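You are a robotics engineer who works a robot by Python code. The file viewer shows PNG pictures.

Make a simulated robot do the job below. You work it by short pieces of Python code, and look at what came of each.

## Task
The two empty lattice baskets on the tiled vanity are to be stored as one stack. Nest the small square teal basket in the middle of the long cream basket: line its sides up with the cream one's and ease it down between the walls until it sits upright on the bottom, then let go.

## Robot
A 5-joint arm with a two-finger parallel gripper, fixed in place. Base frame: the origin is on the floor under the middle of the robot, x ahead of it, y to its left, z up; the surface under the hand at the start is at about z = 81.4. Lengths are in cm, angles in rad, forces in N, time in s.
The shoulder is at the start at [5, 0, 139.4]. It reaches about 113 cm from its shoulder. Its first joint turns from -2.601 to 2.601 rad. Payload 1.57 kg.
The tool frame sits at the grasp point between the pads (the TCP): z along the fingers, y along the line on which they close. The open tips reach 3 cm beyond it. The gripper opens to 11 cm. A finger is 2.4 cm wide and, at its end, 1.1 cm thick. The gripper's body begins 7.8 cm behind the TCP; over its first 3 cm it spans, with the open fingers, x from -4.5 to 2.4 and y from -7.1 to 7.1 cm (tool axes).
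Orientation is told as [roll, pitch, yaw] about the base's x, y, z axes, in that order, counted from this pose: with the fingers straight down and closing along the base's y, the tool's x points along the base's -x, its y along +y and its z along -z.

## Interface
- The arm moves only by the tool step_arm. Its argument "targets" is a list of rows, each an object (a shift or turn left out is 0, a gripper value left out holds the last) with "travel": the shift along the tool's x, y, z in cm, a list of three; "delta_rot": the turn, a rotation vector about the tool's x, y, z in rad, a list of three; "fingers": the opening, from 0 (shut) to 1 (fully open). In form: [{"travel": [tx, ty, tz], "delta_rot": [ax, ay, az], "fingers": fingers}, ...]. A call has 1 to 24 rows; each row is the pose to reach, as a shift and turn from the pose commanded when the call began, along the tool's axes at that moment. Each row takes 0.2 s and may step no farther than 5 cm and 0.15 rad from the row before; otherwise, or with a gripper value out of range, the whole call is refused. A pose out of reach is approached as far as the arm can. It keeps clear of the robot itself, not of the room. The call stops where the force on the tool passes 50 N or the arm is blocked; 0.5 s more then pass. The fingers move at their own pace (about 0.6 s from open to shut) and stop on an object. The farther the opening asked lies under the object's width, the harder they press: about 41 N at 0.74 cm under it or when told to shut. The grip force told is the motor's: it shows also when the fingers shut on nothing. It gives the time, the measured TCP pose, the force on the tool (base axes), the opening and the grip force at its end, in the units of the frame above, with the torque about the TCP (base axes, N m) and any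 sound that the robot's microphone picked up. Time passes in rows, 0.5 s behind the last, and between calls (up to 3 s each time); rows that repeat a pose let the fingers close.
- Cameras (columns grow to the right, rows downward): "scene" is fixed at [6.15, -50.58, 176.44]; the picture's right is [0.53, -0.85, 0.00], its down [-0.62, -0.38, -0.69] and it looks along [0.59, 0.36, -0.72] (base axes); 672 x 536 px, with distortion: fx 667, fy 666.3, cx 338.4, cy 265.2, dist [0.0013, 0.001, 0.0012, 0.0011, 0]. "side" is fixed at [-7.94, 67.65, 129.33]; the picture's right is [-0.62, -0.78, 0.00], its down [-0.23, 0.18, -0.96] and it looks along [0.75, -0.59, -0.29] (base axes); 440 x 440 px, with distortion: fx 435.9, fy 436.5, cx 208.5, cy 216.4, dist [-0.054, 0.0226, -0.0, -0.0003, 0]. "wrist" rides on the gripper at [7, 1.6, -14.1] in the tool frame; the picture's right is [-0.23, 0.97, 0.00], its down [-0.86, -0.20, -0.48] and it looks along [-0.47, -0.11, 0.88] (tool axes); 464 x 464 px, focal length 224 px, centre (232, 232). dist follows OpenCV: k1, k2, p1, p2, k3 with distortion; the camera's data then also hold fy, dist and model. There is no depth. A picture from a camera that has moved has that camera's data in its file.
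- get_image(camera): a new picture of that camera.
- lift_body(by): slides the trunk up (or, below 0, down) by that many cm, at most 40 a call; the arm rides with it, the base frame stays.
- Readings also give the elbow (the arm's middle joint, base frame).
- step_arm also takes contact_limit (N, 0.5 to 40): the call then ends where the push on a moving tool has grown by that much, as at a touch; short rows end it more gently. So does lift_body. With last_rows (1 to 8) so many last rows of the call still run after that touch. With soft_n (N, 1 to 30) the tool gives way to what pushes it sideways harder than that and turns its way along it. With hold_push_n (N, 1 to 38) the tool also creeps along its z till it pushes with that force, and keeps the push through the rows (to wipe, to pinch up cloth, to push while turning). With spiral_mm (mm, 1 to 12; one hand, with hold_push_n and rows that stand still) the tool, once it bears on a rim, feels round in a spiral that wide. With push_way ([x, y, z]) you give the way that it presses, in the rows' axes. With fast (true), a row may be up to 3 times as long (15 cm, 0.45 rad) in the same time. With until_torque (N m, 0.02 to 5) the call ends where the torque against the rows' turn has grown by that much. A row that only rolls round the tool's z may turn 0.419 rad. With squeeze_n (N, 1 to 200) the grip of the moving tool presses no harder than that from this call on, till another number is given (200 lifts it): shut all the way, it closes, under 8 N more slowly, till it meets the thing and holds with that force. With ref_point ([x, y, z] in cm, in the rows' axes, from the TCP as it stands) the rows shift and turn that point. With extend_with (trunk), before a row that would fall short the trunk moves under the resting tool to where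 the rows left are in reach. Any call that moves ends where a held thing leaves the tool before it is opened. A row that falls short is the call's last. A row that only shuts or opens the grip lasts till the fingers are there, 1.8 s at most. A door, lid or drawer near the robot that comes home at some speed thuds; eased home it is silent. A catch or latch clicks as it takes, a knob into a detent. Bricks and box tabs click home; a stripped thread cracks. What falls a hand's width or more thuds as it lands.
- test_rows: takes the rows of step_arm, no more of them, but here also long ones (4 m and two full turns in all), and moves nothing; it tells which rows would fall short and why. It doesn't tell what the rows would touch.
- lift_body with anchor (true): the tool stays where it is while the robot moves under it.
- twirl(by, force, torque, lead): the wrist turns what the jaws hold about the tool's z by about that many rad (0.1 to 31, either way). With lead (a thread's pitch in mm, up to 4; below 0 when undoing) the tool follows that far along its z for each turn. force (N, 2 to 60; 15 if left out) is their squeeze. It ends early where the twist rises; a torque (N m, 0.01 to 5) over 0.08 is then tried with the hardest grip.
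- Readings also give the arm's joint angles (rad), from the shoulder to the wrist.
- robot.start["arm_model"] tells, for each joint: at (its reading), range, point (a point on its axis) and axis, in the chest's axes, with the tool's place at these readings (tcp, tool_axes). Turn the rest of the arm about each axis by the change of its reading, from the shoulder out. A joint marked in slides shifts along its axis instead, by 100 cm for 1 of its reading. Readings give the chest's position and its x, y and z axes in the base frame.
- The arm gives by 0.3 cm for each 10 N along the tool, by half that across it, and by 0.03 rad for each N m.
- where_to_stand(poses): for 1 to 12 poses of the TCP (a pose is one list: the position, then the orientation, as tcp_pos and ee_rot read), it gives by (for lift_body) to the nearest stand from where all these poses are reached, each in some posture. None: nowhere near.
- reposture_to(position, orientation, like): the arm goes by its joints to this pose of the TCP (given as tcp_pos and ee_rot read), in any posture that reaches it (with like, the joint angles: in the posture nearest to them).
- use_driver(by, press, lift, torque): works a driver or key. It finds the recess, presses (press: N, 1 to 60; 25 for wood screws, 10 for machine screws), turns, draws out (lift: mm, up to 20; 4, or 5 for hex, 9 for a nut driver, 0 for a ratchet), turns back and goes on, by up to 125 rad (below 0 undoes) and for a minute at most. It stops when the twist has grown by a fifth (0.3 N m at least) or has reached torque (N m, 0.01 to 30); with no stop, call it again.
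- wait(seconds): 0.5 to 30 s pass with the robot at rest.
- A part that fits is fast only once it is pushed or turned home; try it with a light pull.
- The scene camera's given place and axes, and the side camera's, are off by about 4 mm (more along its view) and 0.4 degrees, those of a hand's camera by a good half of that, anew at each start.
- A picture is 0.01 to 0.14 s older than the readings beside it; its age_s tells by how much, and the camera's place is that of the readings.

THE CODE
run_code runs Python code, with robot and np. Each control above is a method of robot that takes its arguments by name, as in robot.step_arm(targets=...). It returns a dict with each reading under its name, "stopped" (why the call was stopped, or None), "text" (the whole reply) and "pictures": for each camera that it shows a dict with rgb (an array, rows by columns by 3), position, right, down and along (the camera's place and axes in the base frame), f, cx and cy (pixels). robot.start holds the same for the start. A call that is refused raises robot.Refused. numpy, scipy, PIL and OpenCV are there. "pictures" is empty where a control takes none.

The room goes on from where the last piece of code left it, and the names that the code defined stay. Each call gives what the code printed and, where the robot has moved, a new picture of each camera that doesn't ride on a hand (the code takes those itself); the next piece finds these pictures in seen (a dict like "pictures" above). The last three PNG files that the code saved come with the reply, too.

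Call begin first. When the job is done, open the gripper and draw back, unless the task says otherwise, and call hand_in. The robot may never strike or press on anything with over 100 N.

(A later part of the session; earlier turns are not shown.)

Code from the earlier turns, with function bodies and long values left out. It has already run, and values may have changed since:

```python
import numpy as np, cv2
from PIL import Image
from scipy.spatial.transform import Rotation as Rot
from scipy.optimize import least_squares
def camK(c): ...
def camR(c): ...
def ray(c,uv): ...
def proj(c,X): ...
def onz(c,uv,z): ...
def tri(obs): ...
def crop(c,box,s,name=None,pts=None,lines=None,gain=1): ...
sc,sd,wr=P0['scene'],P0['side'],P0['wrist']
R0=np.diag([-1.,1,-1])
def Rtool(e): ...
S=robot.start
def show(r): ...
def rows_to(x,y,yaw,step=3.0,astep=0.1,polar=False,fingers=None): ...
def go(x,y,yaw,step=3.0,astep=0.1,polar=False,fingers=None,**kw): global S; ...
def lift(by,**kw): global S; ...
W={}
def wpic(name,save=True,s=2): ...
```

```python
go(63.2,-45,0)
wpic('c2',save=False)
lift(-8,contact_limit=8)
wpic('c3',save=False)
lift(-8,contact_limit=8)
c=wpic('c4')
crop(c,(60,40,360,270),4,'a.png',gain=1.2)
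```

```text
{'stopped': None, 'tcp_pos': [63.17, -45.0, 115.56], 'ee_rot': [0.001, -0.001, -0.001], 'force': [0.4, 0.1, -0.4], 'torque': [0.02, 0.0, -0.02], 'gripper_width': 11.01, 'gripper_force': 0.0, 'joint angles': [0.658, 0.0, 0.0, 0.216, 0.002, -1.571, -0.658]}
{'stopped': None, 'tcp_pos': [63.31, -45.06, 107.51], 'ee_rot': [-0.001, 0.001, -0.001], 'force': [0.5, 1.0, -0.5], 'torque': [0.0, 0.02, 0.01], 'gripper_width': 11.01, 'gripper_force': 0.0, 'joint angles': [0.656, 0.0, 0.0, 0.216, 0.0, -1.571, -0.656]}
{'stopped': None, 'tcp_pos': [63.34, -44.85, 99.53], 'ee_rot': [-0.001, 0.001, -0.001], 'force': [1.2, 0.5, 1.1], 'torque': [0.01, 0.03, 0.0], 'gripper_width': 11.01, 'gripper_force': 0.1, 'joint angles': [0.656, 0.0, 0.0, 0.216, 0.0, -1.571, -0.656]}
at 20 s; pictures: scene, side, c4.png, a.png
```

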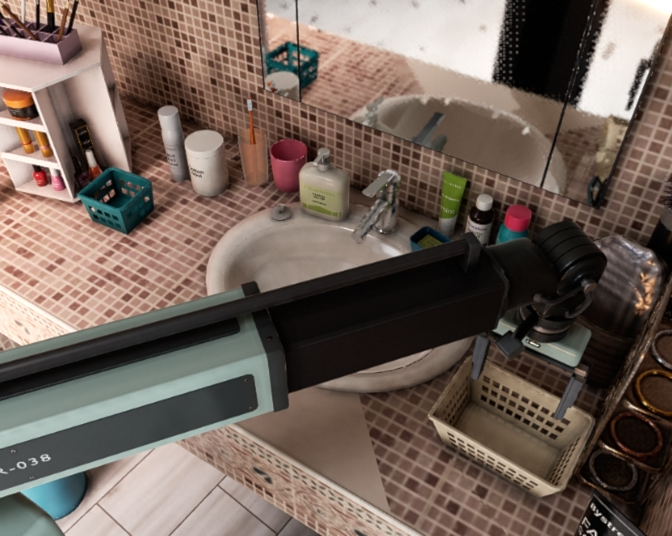

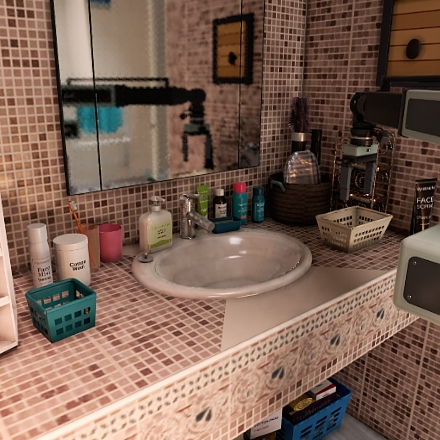

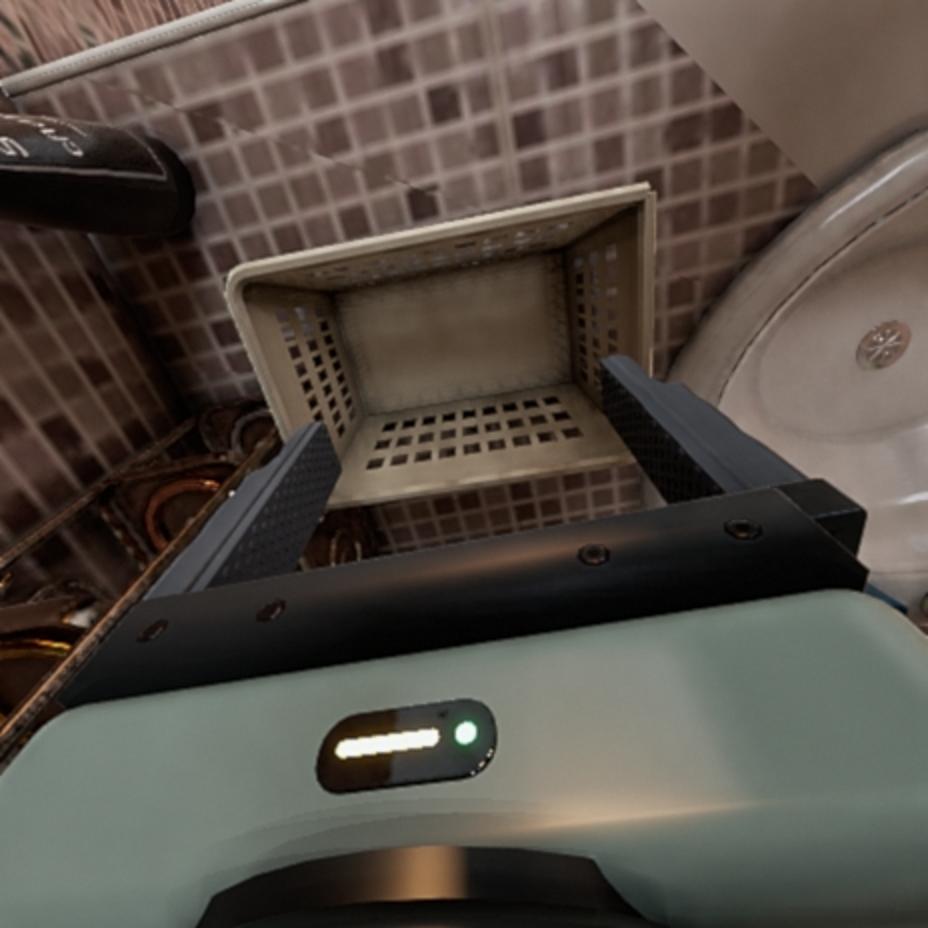

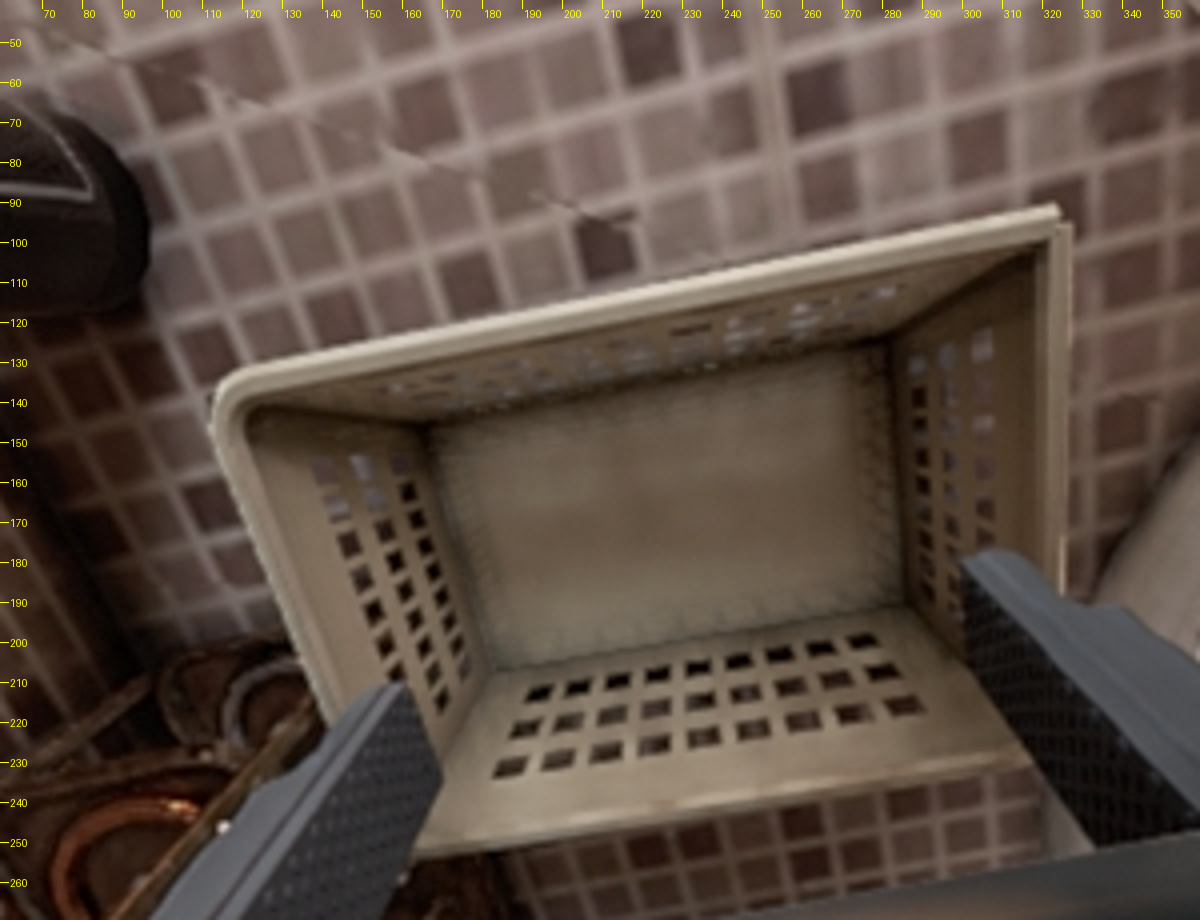

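```python
go(67.5,-43,0); c=wpic('c5',save=False); crop(c,(60,10,360,240),4,'a.png',gain=1.2)
go(67.5,-36,0); c=wpic('c6',save=False); crop(c,(10,20,310,250),4,'b.png',gain=1.2)
crop(W['c2'],(130,80,310,220),6,'c.png',gain=1.2)
```

```text
{'stopped': None, 'tcp_pos': [67.56, -43.04, 99.54], 'ee_rot': [-0.001, 0.003, -0.001], 'force': [0.4, -0.2, -0.5], 'torque': [0.02, -0.02, -0.01], 'gripper_width': 11.01, 'gripper_force': 0.1, 'joint angles': [0.604, 0.0, 0.0, 0.239, -0.002, -1.573, -0.602]}
{'stopped': None, 'tcp_pos': [67.52, -36.07, 99.59], 'ee_rot': [-0.002, 0.001, -0.001], 'force': [-0.1, -0.5, -1.0], 'torque': [0.0, -0.02, -0.02], 'gripper_width': 11.01, 'gripper_force': 0.0, 'joint angles': [0.522, 0.0, 0.0, 0.201, -0.002, -1.569, -0.522]}
at 22 s; pictures: scene, side, a.png, b.png, c.png
```

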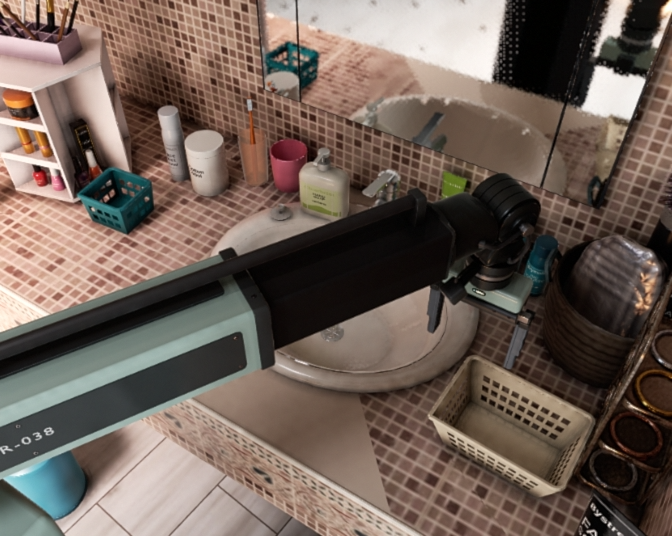

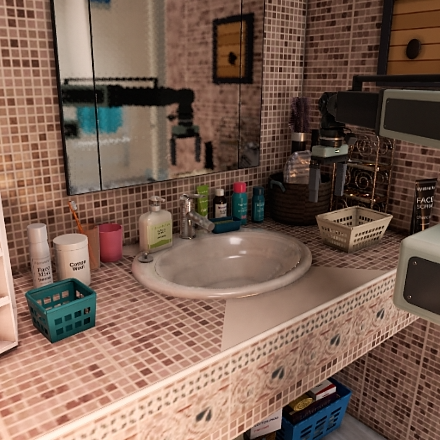

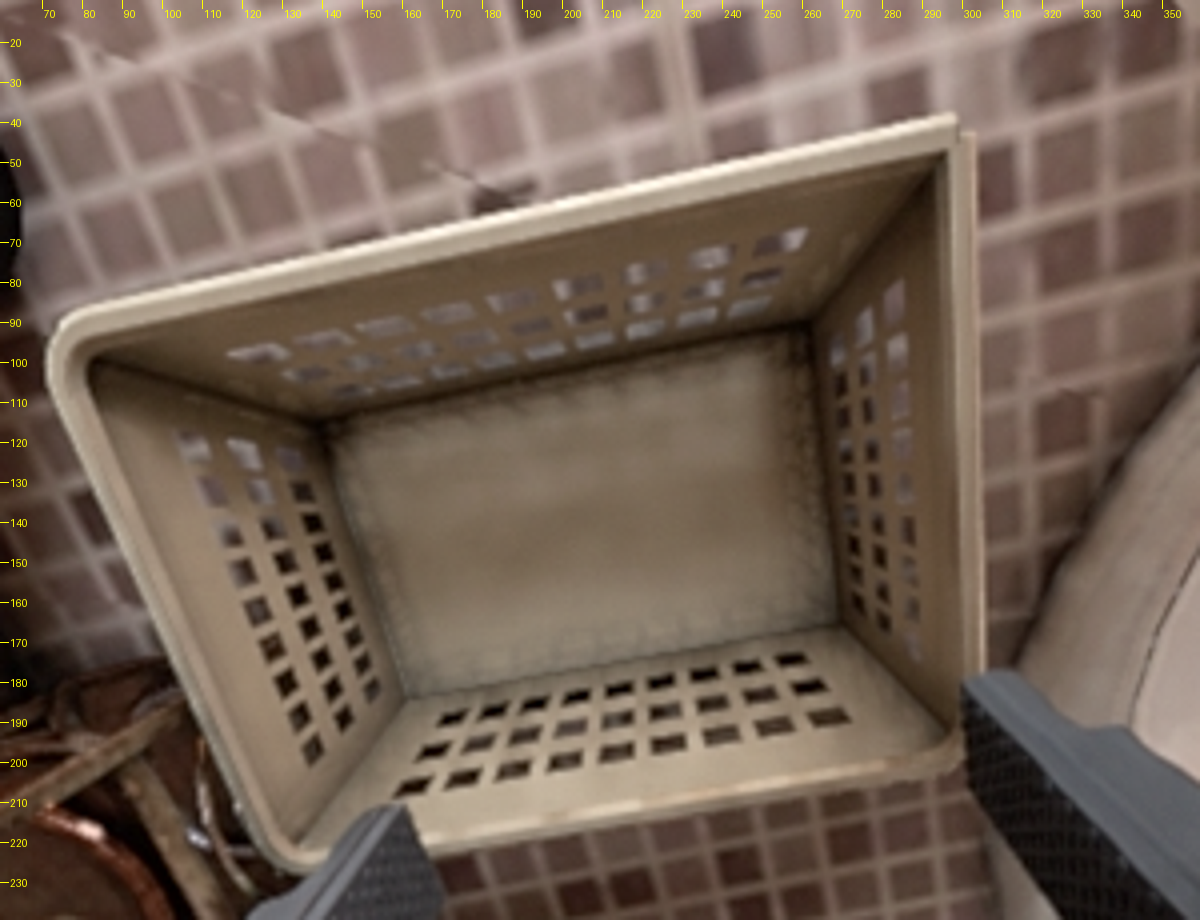

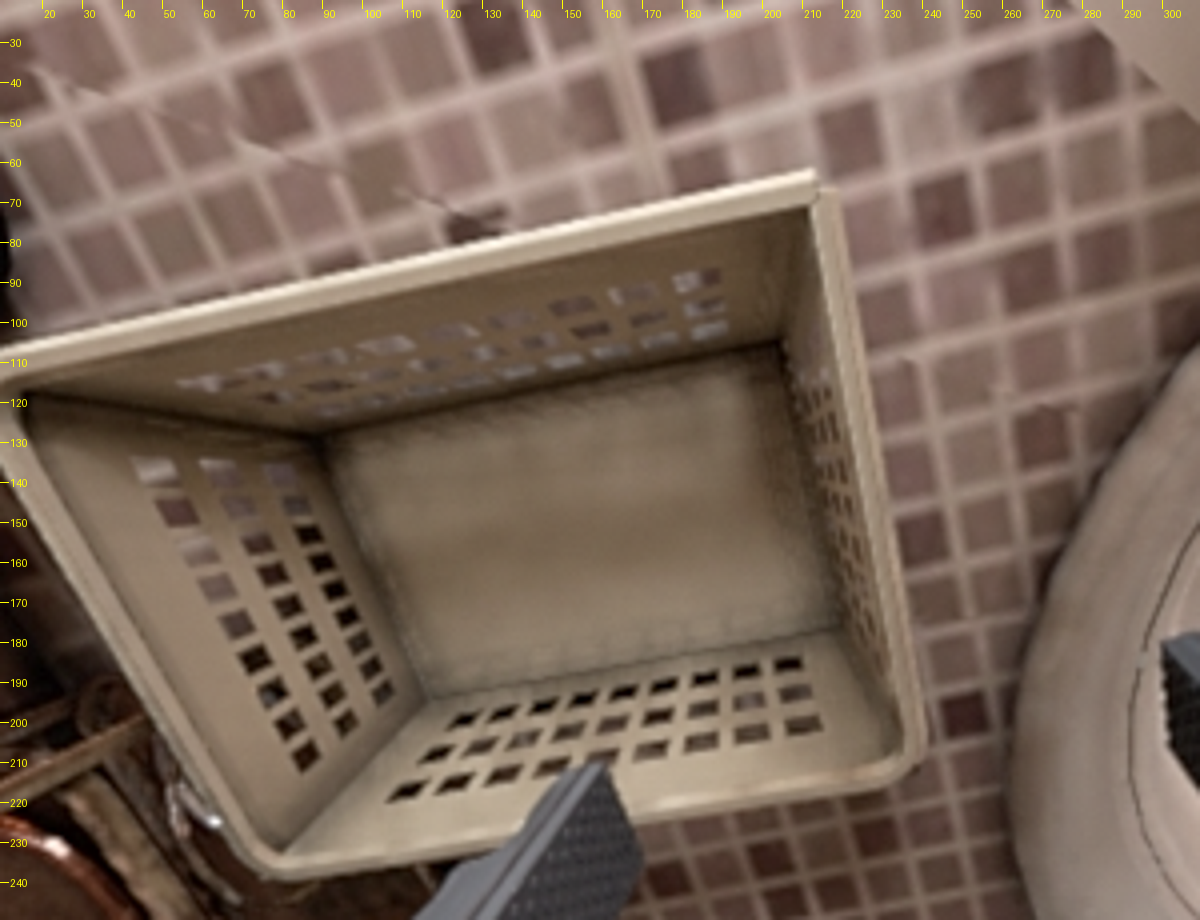

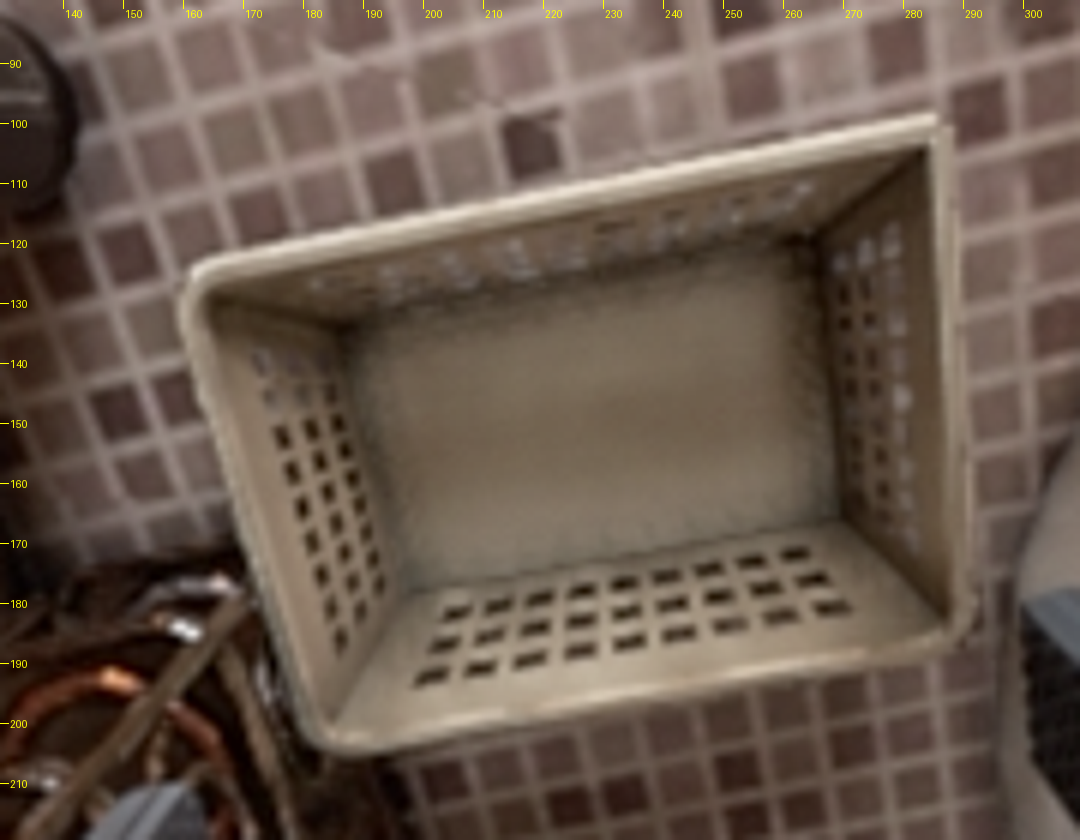

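```python
def px(b,XY): return np.array([b[0]+XY[0]/b[2]-.5,b[1]+XY[1]/b[2]-.5])
B={'c4':(60,40,4),'c5':(60,10,4),'c6':(10,20,4),'c2':(130,80,6)}
F={'c4':[(888,340),(428,427),(490,672),(908,603),(1057,222)],'c5':[(810,322),(325,422),(405,698),(840,623),(957,133)],'c6':[(780,342),(318,436),(425,700),(843,627),(817,190)],'c2':[(815,235),(345,328),(408,592),(843,520),(937,128)]}
FC=[]
for i in range(5):
    X,e=tri([(W[k],px(B[k],F[k][i])) for k in B]); FC.append(X); print(X,e)
FC=np.array(FC); print('centre',FC[:4].mean(0))
print('len',np.linalg.norm(FC[0]-FC[1]),np.linalg.norm(FC[3]-FC[2]),'wid',np.linalg.norm(FC[0]-FC[3]),np.linalg.norm(FC[1]-FC[2]))
# outer rim edge points: side index 0:-x,1:-y,2:+x,3:+y
E={'c5':{0:[(100,303),(500,211),(940,114)],1:[(55,410),(150,640),(225,790)],2:[(460,852),(700,814),(900,783)],3:[(976,150),(981,400),(986,650)]},
   'c4':{0:[(260,362),(650,281),(1045,205)],1:[(215,450),(270,590),(310,690)],2:[(450,857),(750,808),(1000,769)],3:[(1072,240),(1069,400),(1066,560)]},
   'c6':{0:[(20,342),(400,258),(800,171)],1:[(20,505),(120,680),(220,830)],2:[(350,872),(700,815),(860,794)],3:[(837,210),(880,460),(924,720)]},
   'c2':{0:[(220,257),(560,188),(920,115)],1:[(186,350),(240,540),(285,690)],2:[(400,750),(650,704),(900,657)],3:[(953,150),(965,370),(975,570)]}}
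def fitrect(E,B,init,fixz=None):
    def res(q):
        cx,cy,th,hx,hy,z=q; 
        if fixz is not None: z=fixz
        ex=np.array([np.cos(th),np.sin(th)]);ey=np.array([-ex[1],ex[0]]);o=[]
        for k in E:
            for s,pts in E[k].items():
                for pt in pts:
                    d=onz(W[k],px(B[k],pt),z)[:2]-[cx,cy]
                    o.append([-d@ex-hx,-d@ey-hy,d@ex-hx,d@ey-hy][s])
        return np.array(o)
    r=least_squares(res,init); return r.x,r.fun
q,f=fitrect(E,B,[63,-45,0,6.7,10,91]); print(q,q[2],f.std(),f)
print('rack foot',tri([(W['c2'],px(B['c2'],(240,600))),(W['c5'],px(B['c5'],(185,705))),(W['c6'],px(B['c6'],(150,720)))]))
```

```text
[ 59.12 -37.56  82.42] [array([ 0.3, -0.9]), array([-0.3,  0.5]), array([-0.1, -0.4]), array([0. , 0.5])]
[ 58.29 -52.79  82.09] [array([-0. , -0.6]), array([-0.7,  0.7]), array([ 0.1, -0.2]), array([0.4, 0. ])]
[ 67.04 -53.46  82.37] [array([ 0.9, -0.3]), array([-0.2,  0.4]), array([-0.5, -0.7]), array([-0.3,  0.5])]
[ 68.05 -37.93  82.07] [array([-0. , -0.1]), array([0. , 0.4]), array([-0.2, -0.3]), array([0.1, 0. ])]
[ 56.93 -35.16  90.51] [array([-0.1, -0. ]), array([-0.4,  0.5]), array([-0. , -1.2]), array([0.2, 0.4])]
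centre [ 63.13 -45.44  82.24]
len 15.249783068488803 15.569632751928218 wid 8.940715348169674 8.780590551634564
[ 63.06 -45.52  -0.05   7.05  10.35  90.67] -0.05289148047998576 0.0708186160522755 [-0.02  0.01 -0.02 -0.11  0.13 -0.04 -0.06 -0.02  0.04  0.03  0.02  0.02
  0.07  0.09 -0.01 -0.05  0.03  0.07  0.1  -0.02 -0.05 -0.04 -0.03 -0.02
 -0.05 -0.06 -0.1  -0.01  0.14 -0.11  0.05  0.04  0.19 -0.    0.02  0.02
  0.03  0.03  0.04 -0.11  0.01  0.04  0.04 -0.08 -0.23 -0.02  0.01  0.01]
rack foot (array([ 64.34, -56.74,  89.7 ]), [array([ 0.3, -0.3]), array([-1.2,  1. ]), array([ 0.7, -0.4])])
at 22 s; pictures: none, as the robot has not moved
```

```python
lift(16)
go(72,-2,0,polar=True)
go(72,38,0,polar=True)
c=wpic('t1',save=False)
go(71,39,1.65)
c=wpic('t2')
```

```text
{'stopped': None, 'tcp_pos': [67.49, -36.12, 115.66], 'ee_rot': [-0.002, 0.002, 0.008], 'force': [0.2, -1.0, -0.8], 'torque': [-0.02, -0.01, 0.01], 'gripper_width': 11.01, 'gripper_force': 0.0, 'joint angles': [0.524, 0.0, 0.0, 0.202, 0.0, -1.571, -0.532]}
{'stopped': None, 'tcp_pos': [72.04, -2.04, 115.53], 'ee_rot': [-0.006, 0.002, -0.001], 'force': [-0.3, 0.6, 0.0], 'torque': [-0.03, 0.04, -0.01], 'gripper_width': 11.01, 'gripper_force': 0.1, 'joint angles': [0.026, 0.0, 0.0, 0.152, -0.005, -1.573, -0.026]}
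{'stopped': None, 'tcp_pos': [72.12, 38.25, 115.43], 'ee_rot': [-0.006, 0.002, -0.001], 'force': [-0.4, 0.2, -0.4], 'torque': [0.0, -0.01, -0.04], 'gripper_width': 11.01, 'gripper_force': 0.0, 'joint angles': [-0.518, 0.0, 0.0, 0.253, -0.005, -1.574, 0.52]}
{'stopped': None, 'tcp_pos': [70.97, 38.84, 115.52], 'ee_rot': [-0.002, 0.0, 1.651], 'force': [-0.3, -0.3, 0.0], 'torque': [-0.02, 0.01, -0.02], 'gripper_width': 11.01, 'gripper_force': 0.0, 'joint angles': [-0.532, 0.0, 0.0, 0.246, 0.0, -1.569, -1.119]}
at 37 s; pictures: scene, side, t2.png
```

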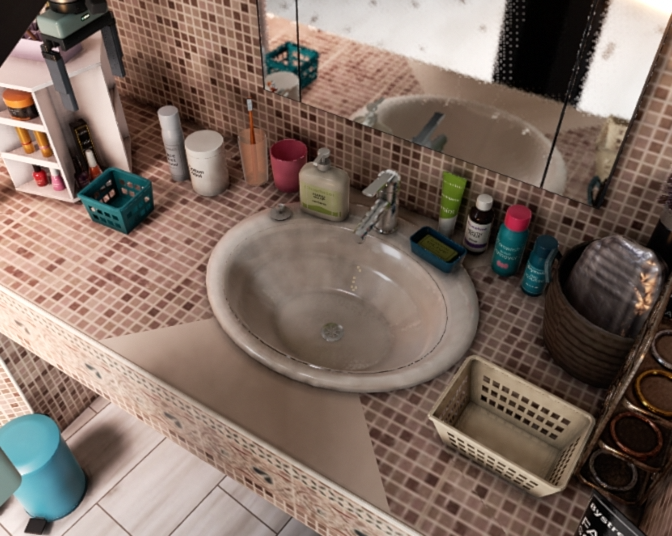

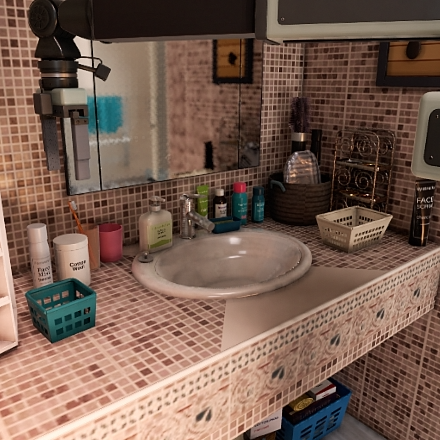

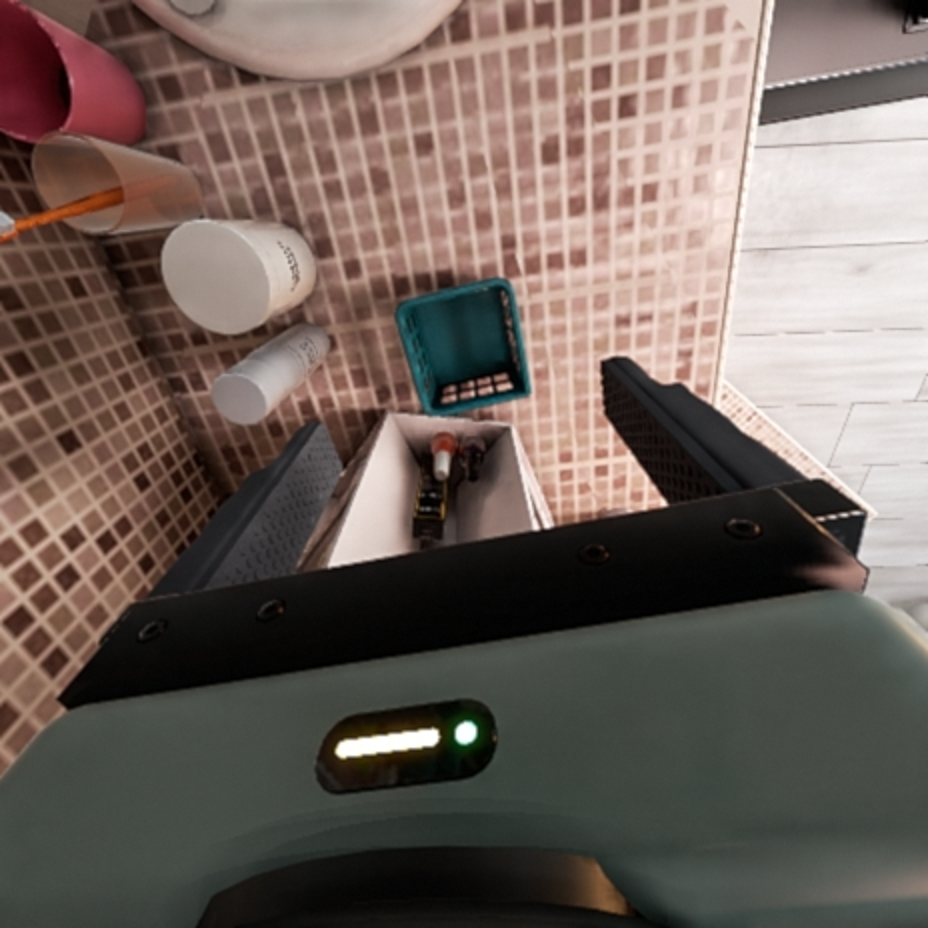

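```python
lift(-9,contact_limit=6)
wpic('t3',save=False)
lift(-8,contact_limit=6)
c=wpic('t4')
crop(c,(160,140,310,280),7,'a.png',gain=1.3)
crop(W['t1'],(200,80,310,190),9,'b.png',gain=1.3)
```

```text
{'stopped': None, 'tcp_pos': [71.08, 38.95, 106.52], 'ee_rot': [-0.002, 0.0, 1.65], 'force': [-0.4, -0.1, 1.4], 'torque': [-0.02, 0.0, 0.04], 'gripper_width': 11.01, 'gripper_force': 0.1, 'joint angles': [-0.532, 0.0, 0.0, 0.246, -0.002, -1.569, -1.117]}
{'stopped': None, 'tcp_pos': [71.09, 38.87, 98.62], 'ee_rot': [-0.002, 0.0, 1.65], 'force': [0.6, 0.2, 0.9], 'torque': [0.02, 0.0, -0.01], 'gripper_width': 11.01, 'gripper_force': 0.1, 'joint angles': [-0.532, 0.0, 0.0, 0.246, -0.002, -1.569, -1.117]}
at 48 s; pictures: scene, side, t4.png, a.png, b.png
```

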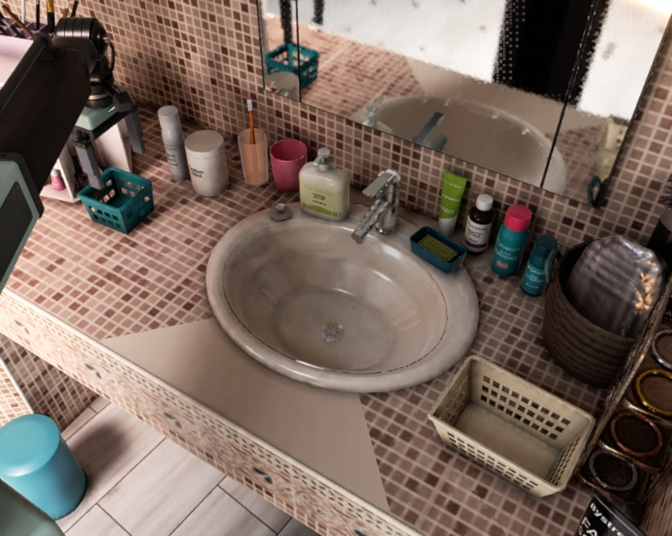

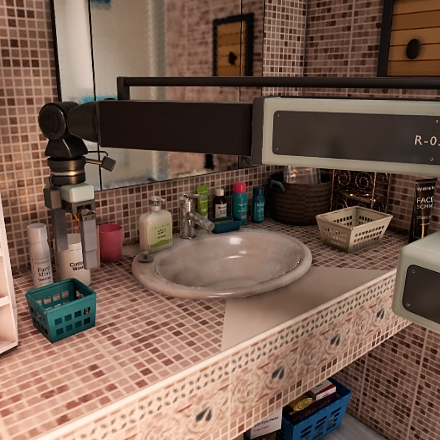

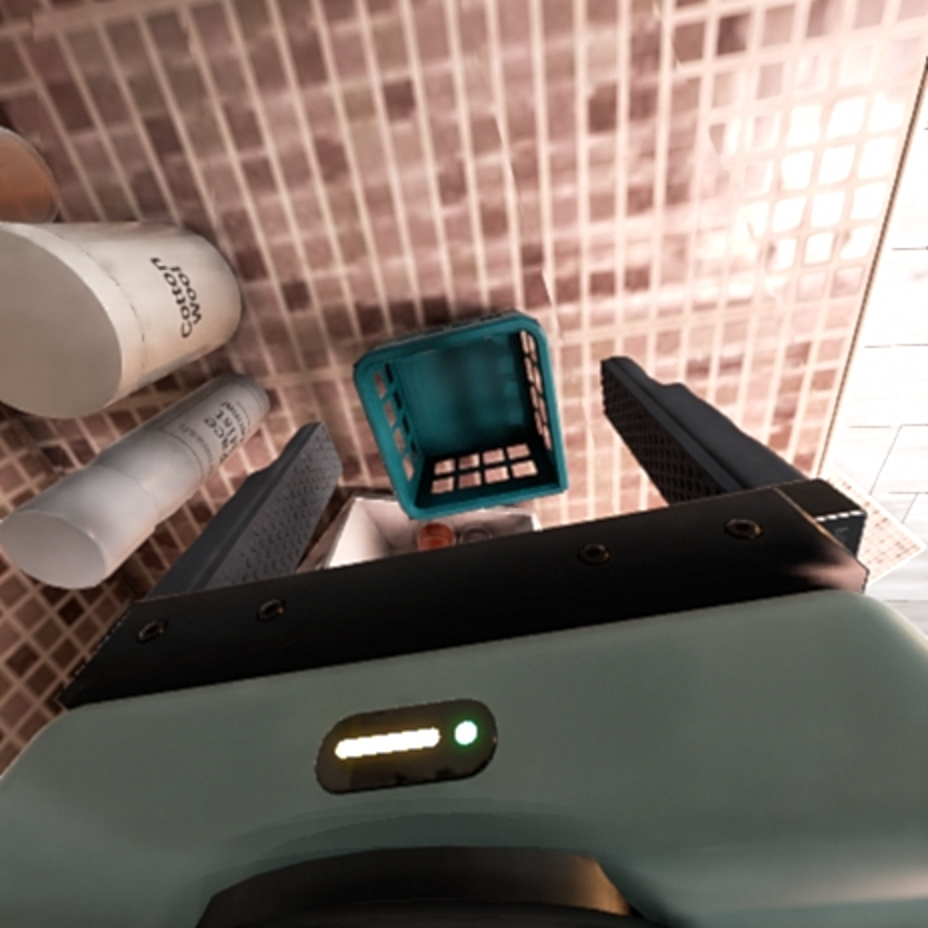

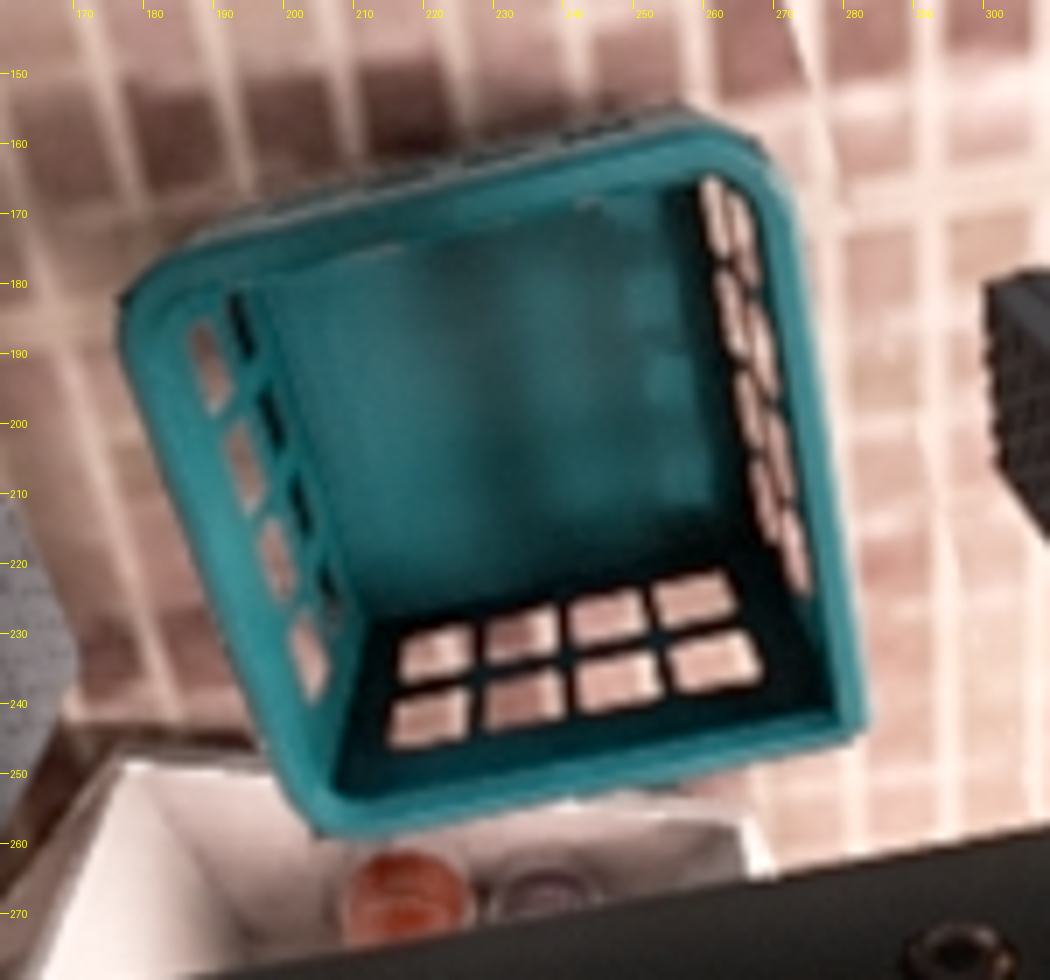

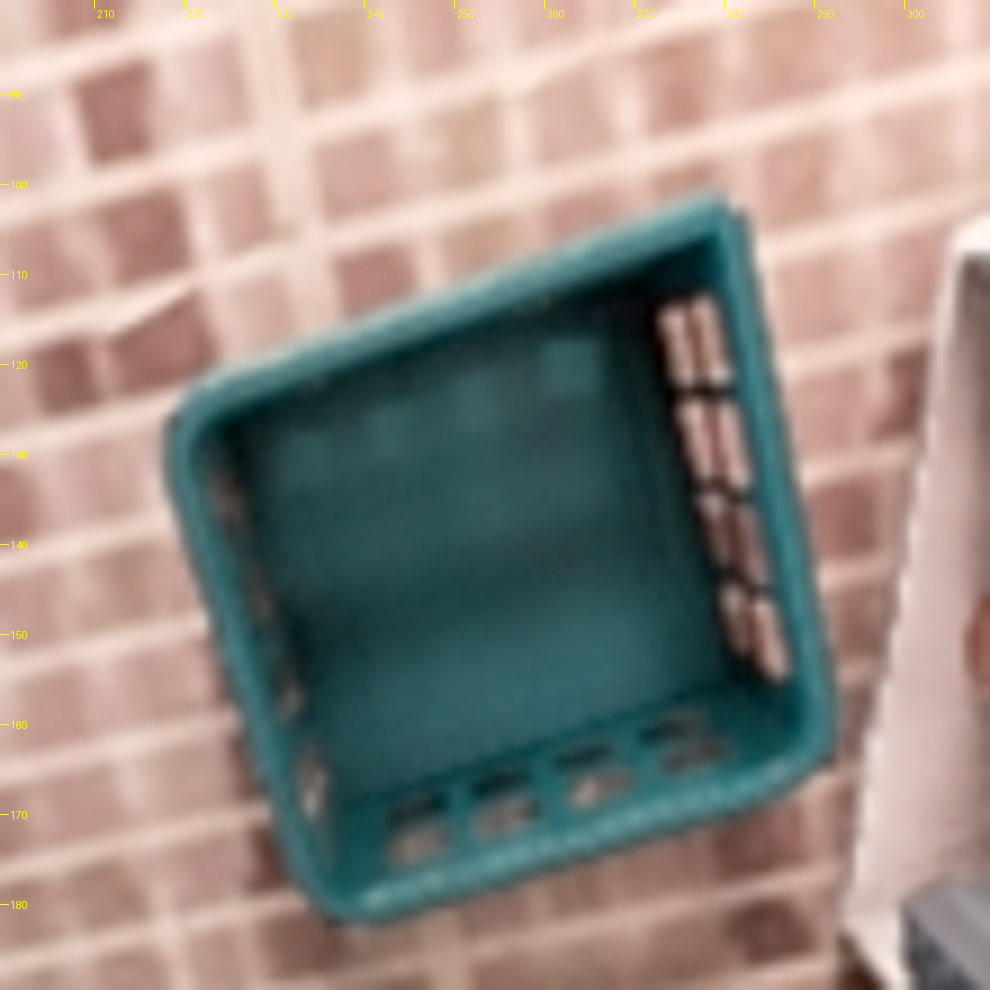

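```python
go(71,42,1.65)
c=wpic('t5')
W['t0']=dict(wr)
def tealmask(c,up=4):
    a=cv2.resize(c['rgb'],None,fx=up,fy=up,interpolation=cv2.INTER_CUBIC).astype(float)
    m=((a[...,1]-a[...,0])>4).astype(np.uint8)
    return m
def outline(c,centre,up=4,rad=None):
    m=tealmask(c,up)
    n,lab=cv2.connectedComponents(m)
    u,v=(proj(c,centre)[0]+.5)*up
    win=lab[int(v)-20:int(v)+20,int(u)-20:int(u)+20]; l=np.bincount(win[win>0]).argmax()
    cs,_=cv2.findContours((lab==l).astype(np.uint8),cv2.RETR_EXTERNAL,cv2.CHAIN_APPROX_NONE)
    k=max(cs,key=len)[:,0,:].astype(float)
    return (k+.5)/up-.5
OL={k:outline(W[k],[71,42.5,85]) for k in ('t0','t1','t2','t3','t4','t5')}
def rays(c,uv):
    v=np.c_[(uv[:,0]-c['cx'])/c['f'],(uv[:,1]-c['cy'])/c['f'],np.ones(len(uv))]@camR(c); return v
def onzs(c,uv,z):
    v=rays(c,uv);o=np.array(c['position']); return o+v*((z-o[2])/v[:,2])[:,None]
def sides(k,q):
    cx,cy,th,hx,hy,z=q
    d=onzs(W[k],OL[k],z)[:,:2]-[cx,cy]; ex=np.array([np.cos(th),np.sin(th)]);ey=np.array([-ex[1],ex[0]])
    a,b=d@ex,d@ey
    return a,b,[(a<-3)&(abs(b)<3.5),(b<-3)&(abs(a)<3.5),(a>3)&(abs(b)<3.5),(b>3)&(abs(a)<3.5)]
q=np.array([71,42.5,0.08,5.2,5.2,89.3])
for it in range(2):
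    M={k:sides(k,q)[2] for k in OL}
    for k in ('t2','t3','t4','t5'): M[k][1][:]=False
    M['t1'][0][:]=False
    def res(q):
        o=[]
        for k in OL:
            a,b,_=sides(k,q); m=M[k]
            o+= [-a[m[0]]-q[3],-b[m[1]]-q[4],a[m[2]]-q[3],b[m[3]]-q[4]]
        return np.concatenate(o)
    r=least_squares(res,q,loss='soft_l1',f_scale=0.1); q=r.x
print(q,q[2],r.fun.std())
for k in OL:
    a,b,m=sides(k,q); print(k,[round(float(np.median(x)),2) for x in (a[m[0]],a[m[2]],b[m[1]],b[m[3]])])
qt=q
crop(c,(150,110,310,260),7,'a.png',gain=1.3)
```

```text
{'stopped': None, 'tcp_pos': [70.91, 42.07, 98.54], 'ee_rot': [-0.002, 0.002, 1.65], 'force': [-0.4, -0.4, -0.6], 'torque': [0.0, 0.01, -0.03], 'gripper_width': 11.01, 'gripper_force': 0.0, 'joint angles': [-0.569, 0.0, 0.0, 0.264, -0.002, -1.571, -1.08]}
[71.48 42.56  0.09  5.43  5.64 88.27] 0.08547222859822372 0.13515305607075467
t0 [-5.64, 5.2, -5.69, 5.68]
t1 [-5.53, 5.22, -5.58, 5.66]
t2 [-5.29, 5.49, -5.97, 5.34]
t3 [-5.39, 5.47, -6.07, 5.44]
t4 [-5.36, 5.59, -6.02, 5.66]
t5 [-5.52, 5.42, -5.8, 5.69]
at 49 s; pictures: scene, side, t5.png, a.png
```

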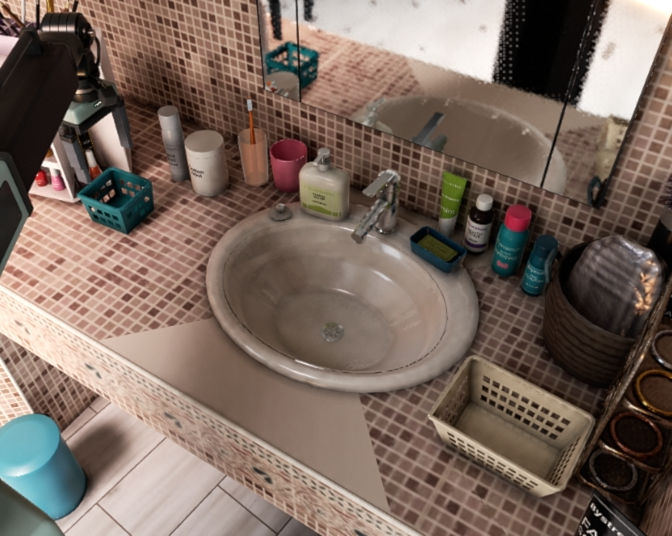

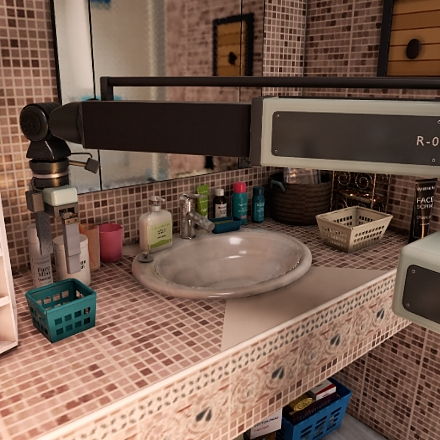

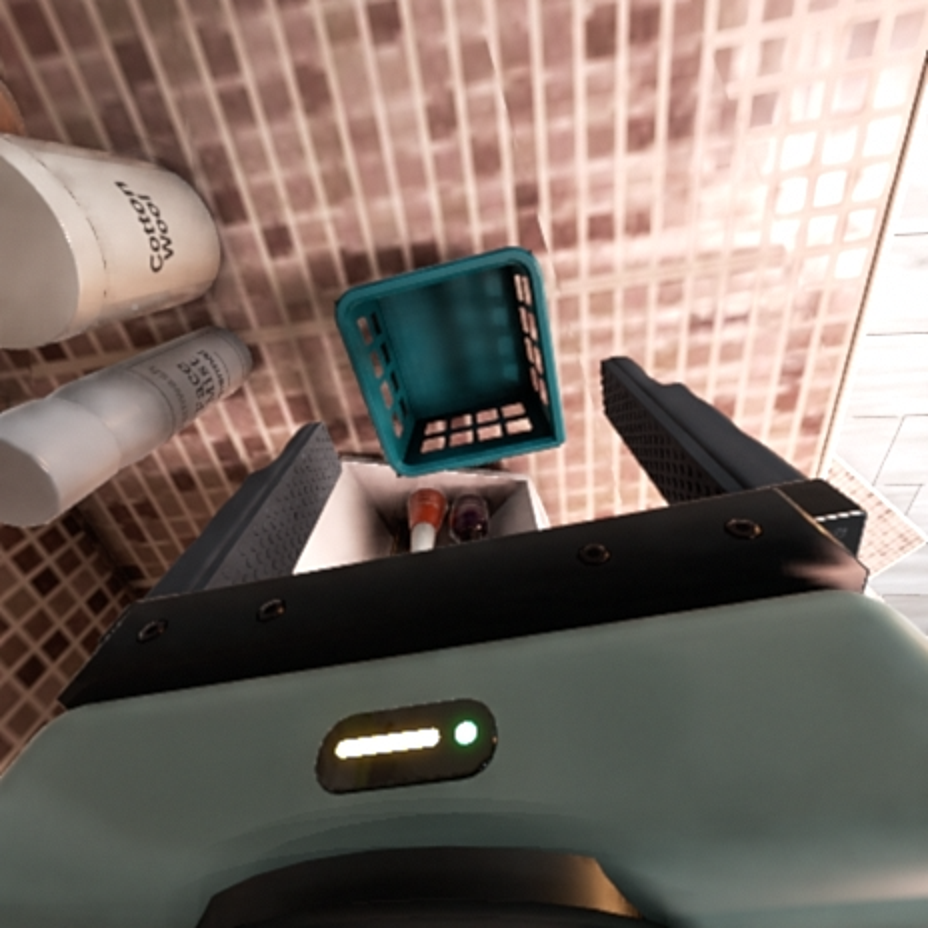

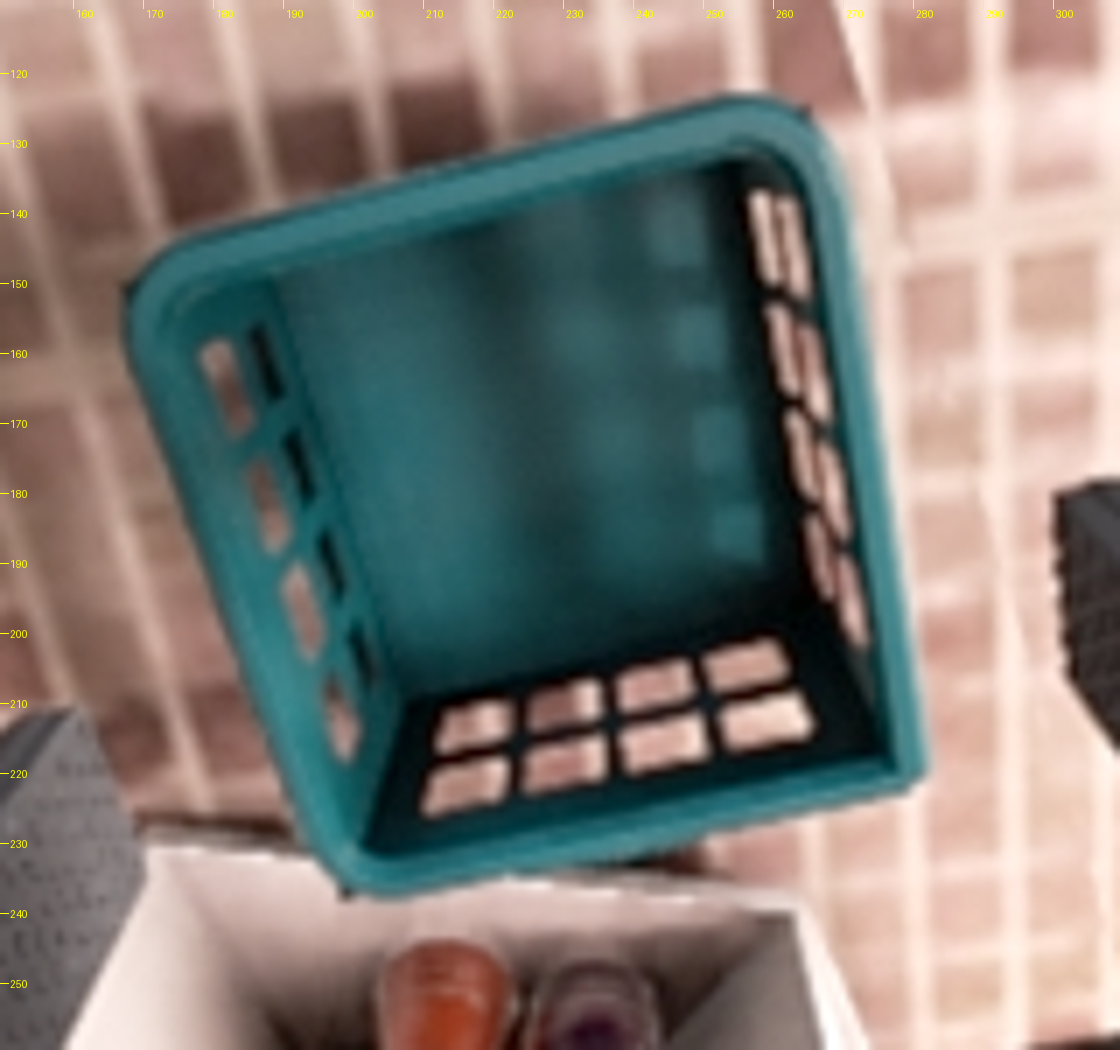

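```python
go(71,34,1.65); wpic('t6',save=False)
go(71,29,1.65); c=wpic('t7',save=False); crop(c,(170,170,310,290),7,'a.png',gain=1.3)
go(60,33,0.08); wpic('t8',save=False)
go(58,41,0.08); c=wpic('t9',save=False); crop(c,(170,170,310,290),7,'b.png',gain=1.3)
go(68,40,0.08); c=wpic('t10',save=False); crop(c,(180,120,330,270),7,'c.png',gain=1.3)
```

```text
{'stopped': None, 'tcp_pos': [71.09, 33.96, 98.52], 'ee_rot': [-0.002, 0.0, 1.65], 'force': [0.3, -0.1, 0.1], 'torque': [-0.02, 0.0, 0.0], 'gripper_width': 11.01, 'gripper_force': 0.1, 'joint angles': [-0.475, 0.0, 0.0, 0.223, 0.0, -1.569, -1.175]}
{'stopped': None, 'tcp_pos': [70.9, 28.93, 98.63], 'ee_rot': [-0.002, -0.001, 1.65], 'force': [-0.4, 0.3, 0.2], 'torque': [0.0, -0.03, 0.04], 'gripper_width': 11.01, 'gripper_force': 0.1, 'joint angles': [-0.414, 0.0, 0.0, 0.199, 0.002, -1.569, -1.237]}
{'stopped': None, 'tcp_pos': [60.14, 33.01, 98.42], 'ee_rot': [0.005, -0.001, 0.081], 'force': [-0.1, 0.5, 0.3], 'torque': [-0.01, -0.01, -0.02], 'gripper_width': 11.01, 'gripper_force': 0.1, 'joint angles': [-0.539, 0.0, 0.0, 0.122, 0.003, -1.567, 0.461]}
{'stopped': None, 'tcp_pos': [58.04, 41.06, 98.58], 'ee_rot': [0.003, -0.001, 0.079], 'force': [0.2, 0.5, -0.1], 'torque': [0.0, 0.0, 0.01], 'gripper_width': 11.01, 'gripper_force': 0.0, 'joint angles': [-0.658, 0.0, 0.0, 0.15, 0.0, -1.569, 0.579]}
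{'stopped': None, 'tcp_pos': [68.03, 40.02, 98.54], 'ee_rot': [0.003, 0.001, 0.079], 'force': [0.1, -0.9, -0.5], 'torque': [-0.01, -0.01, 0.01], 'gripper_width': 11.01, 'gripper_force': 0.1, 'joint angles': [-0.564, 0.0, 0.0, 0.227, 0.002, -1.569, 0.485]}
at 59 s; pictures: scene, side, a.png, b.png, c.png
```

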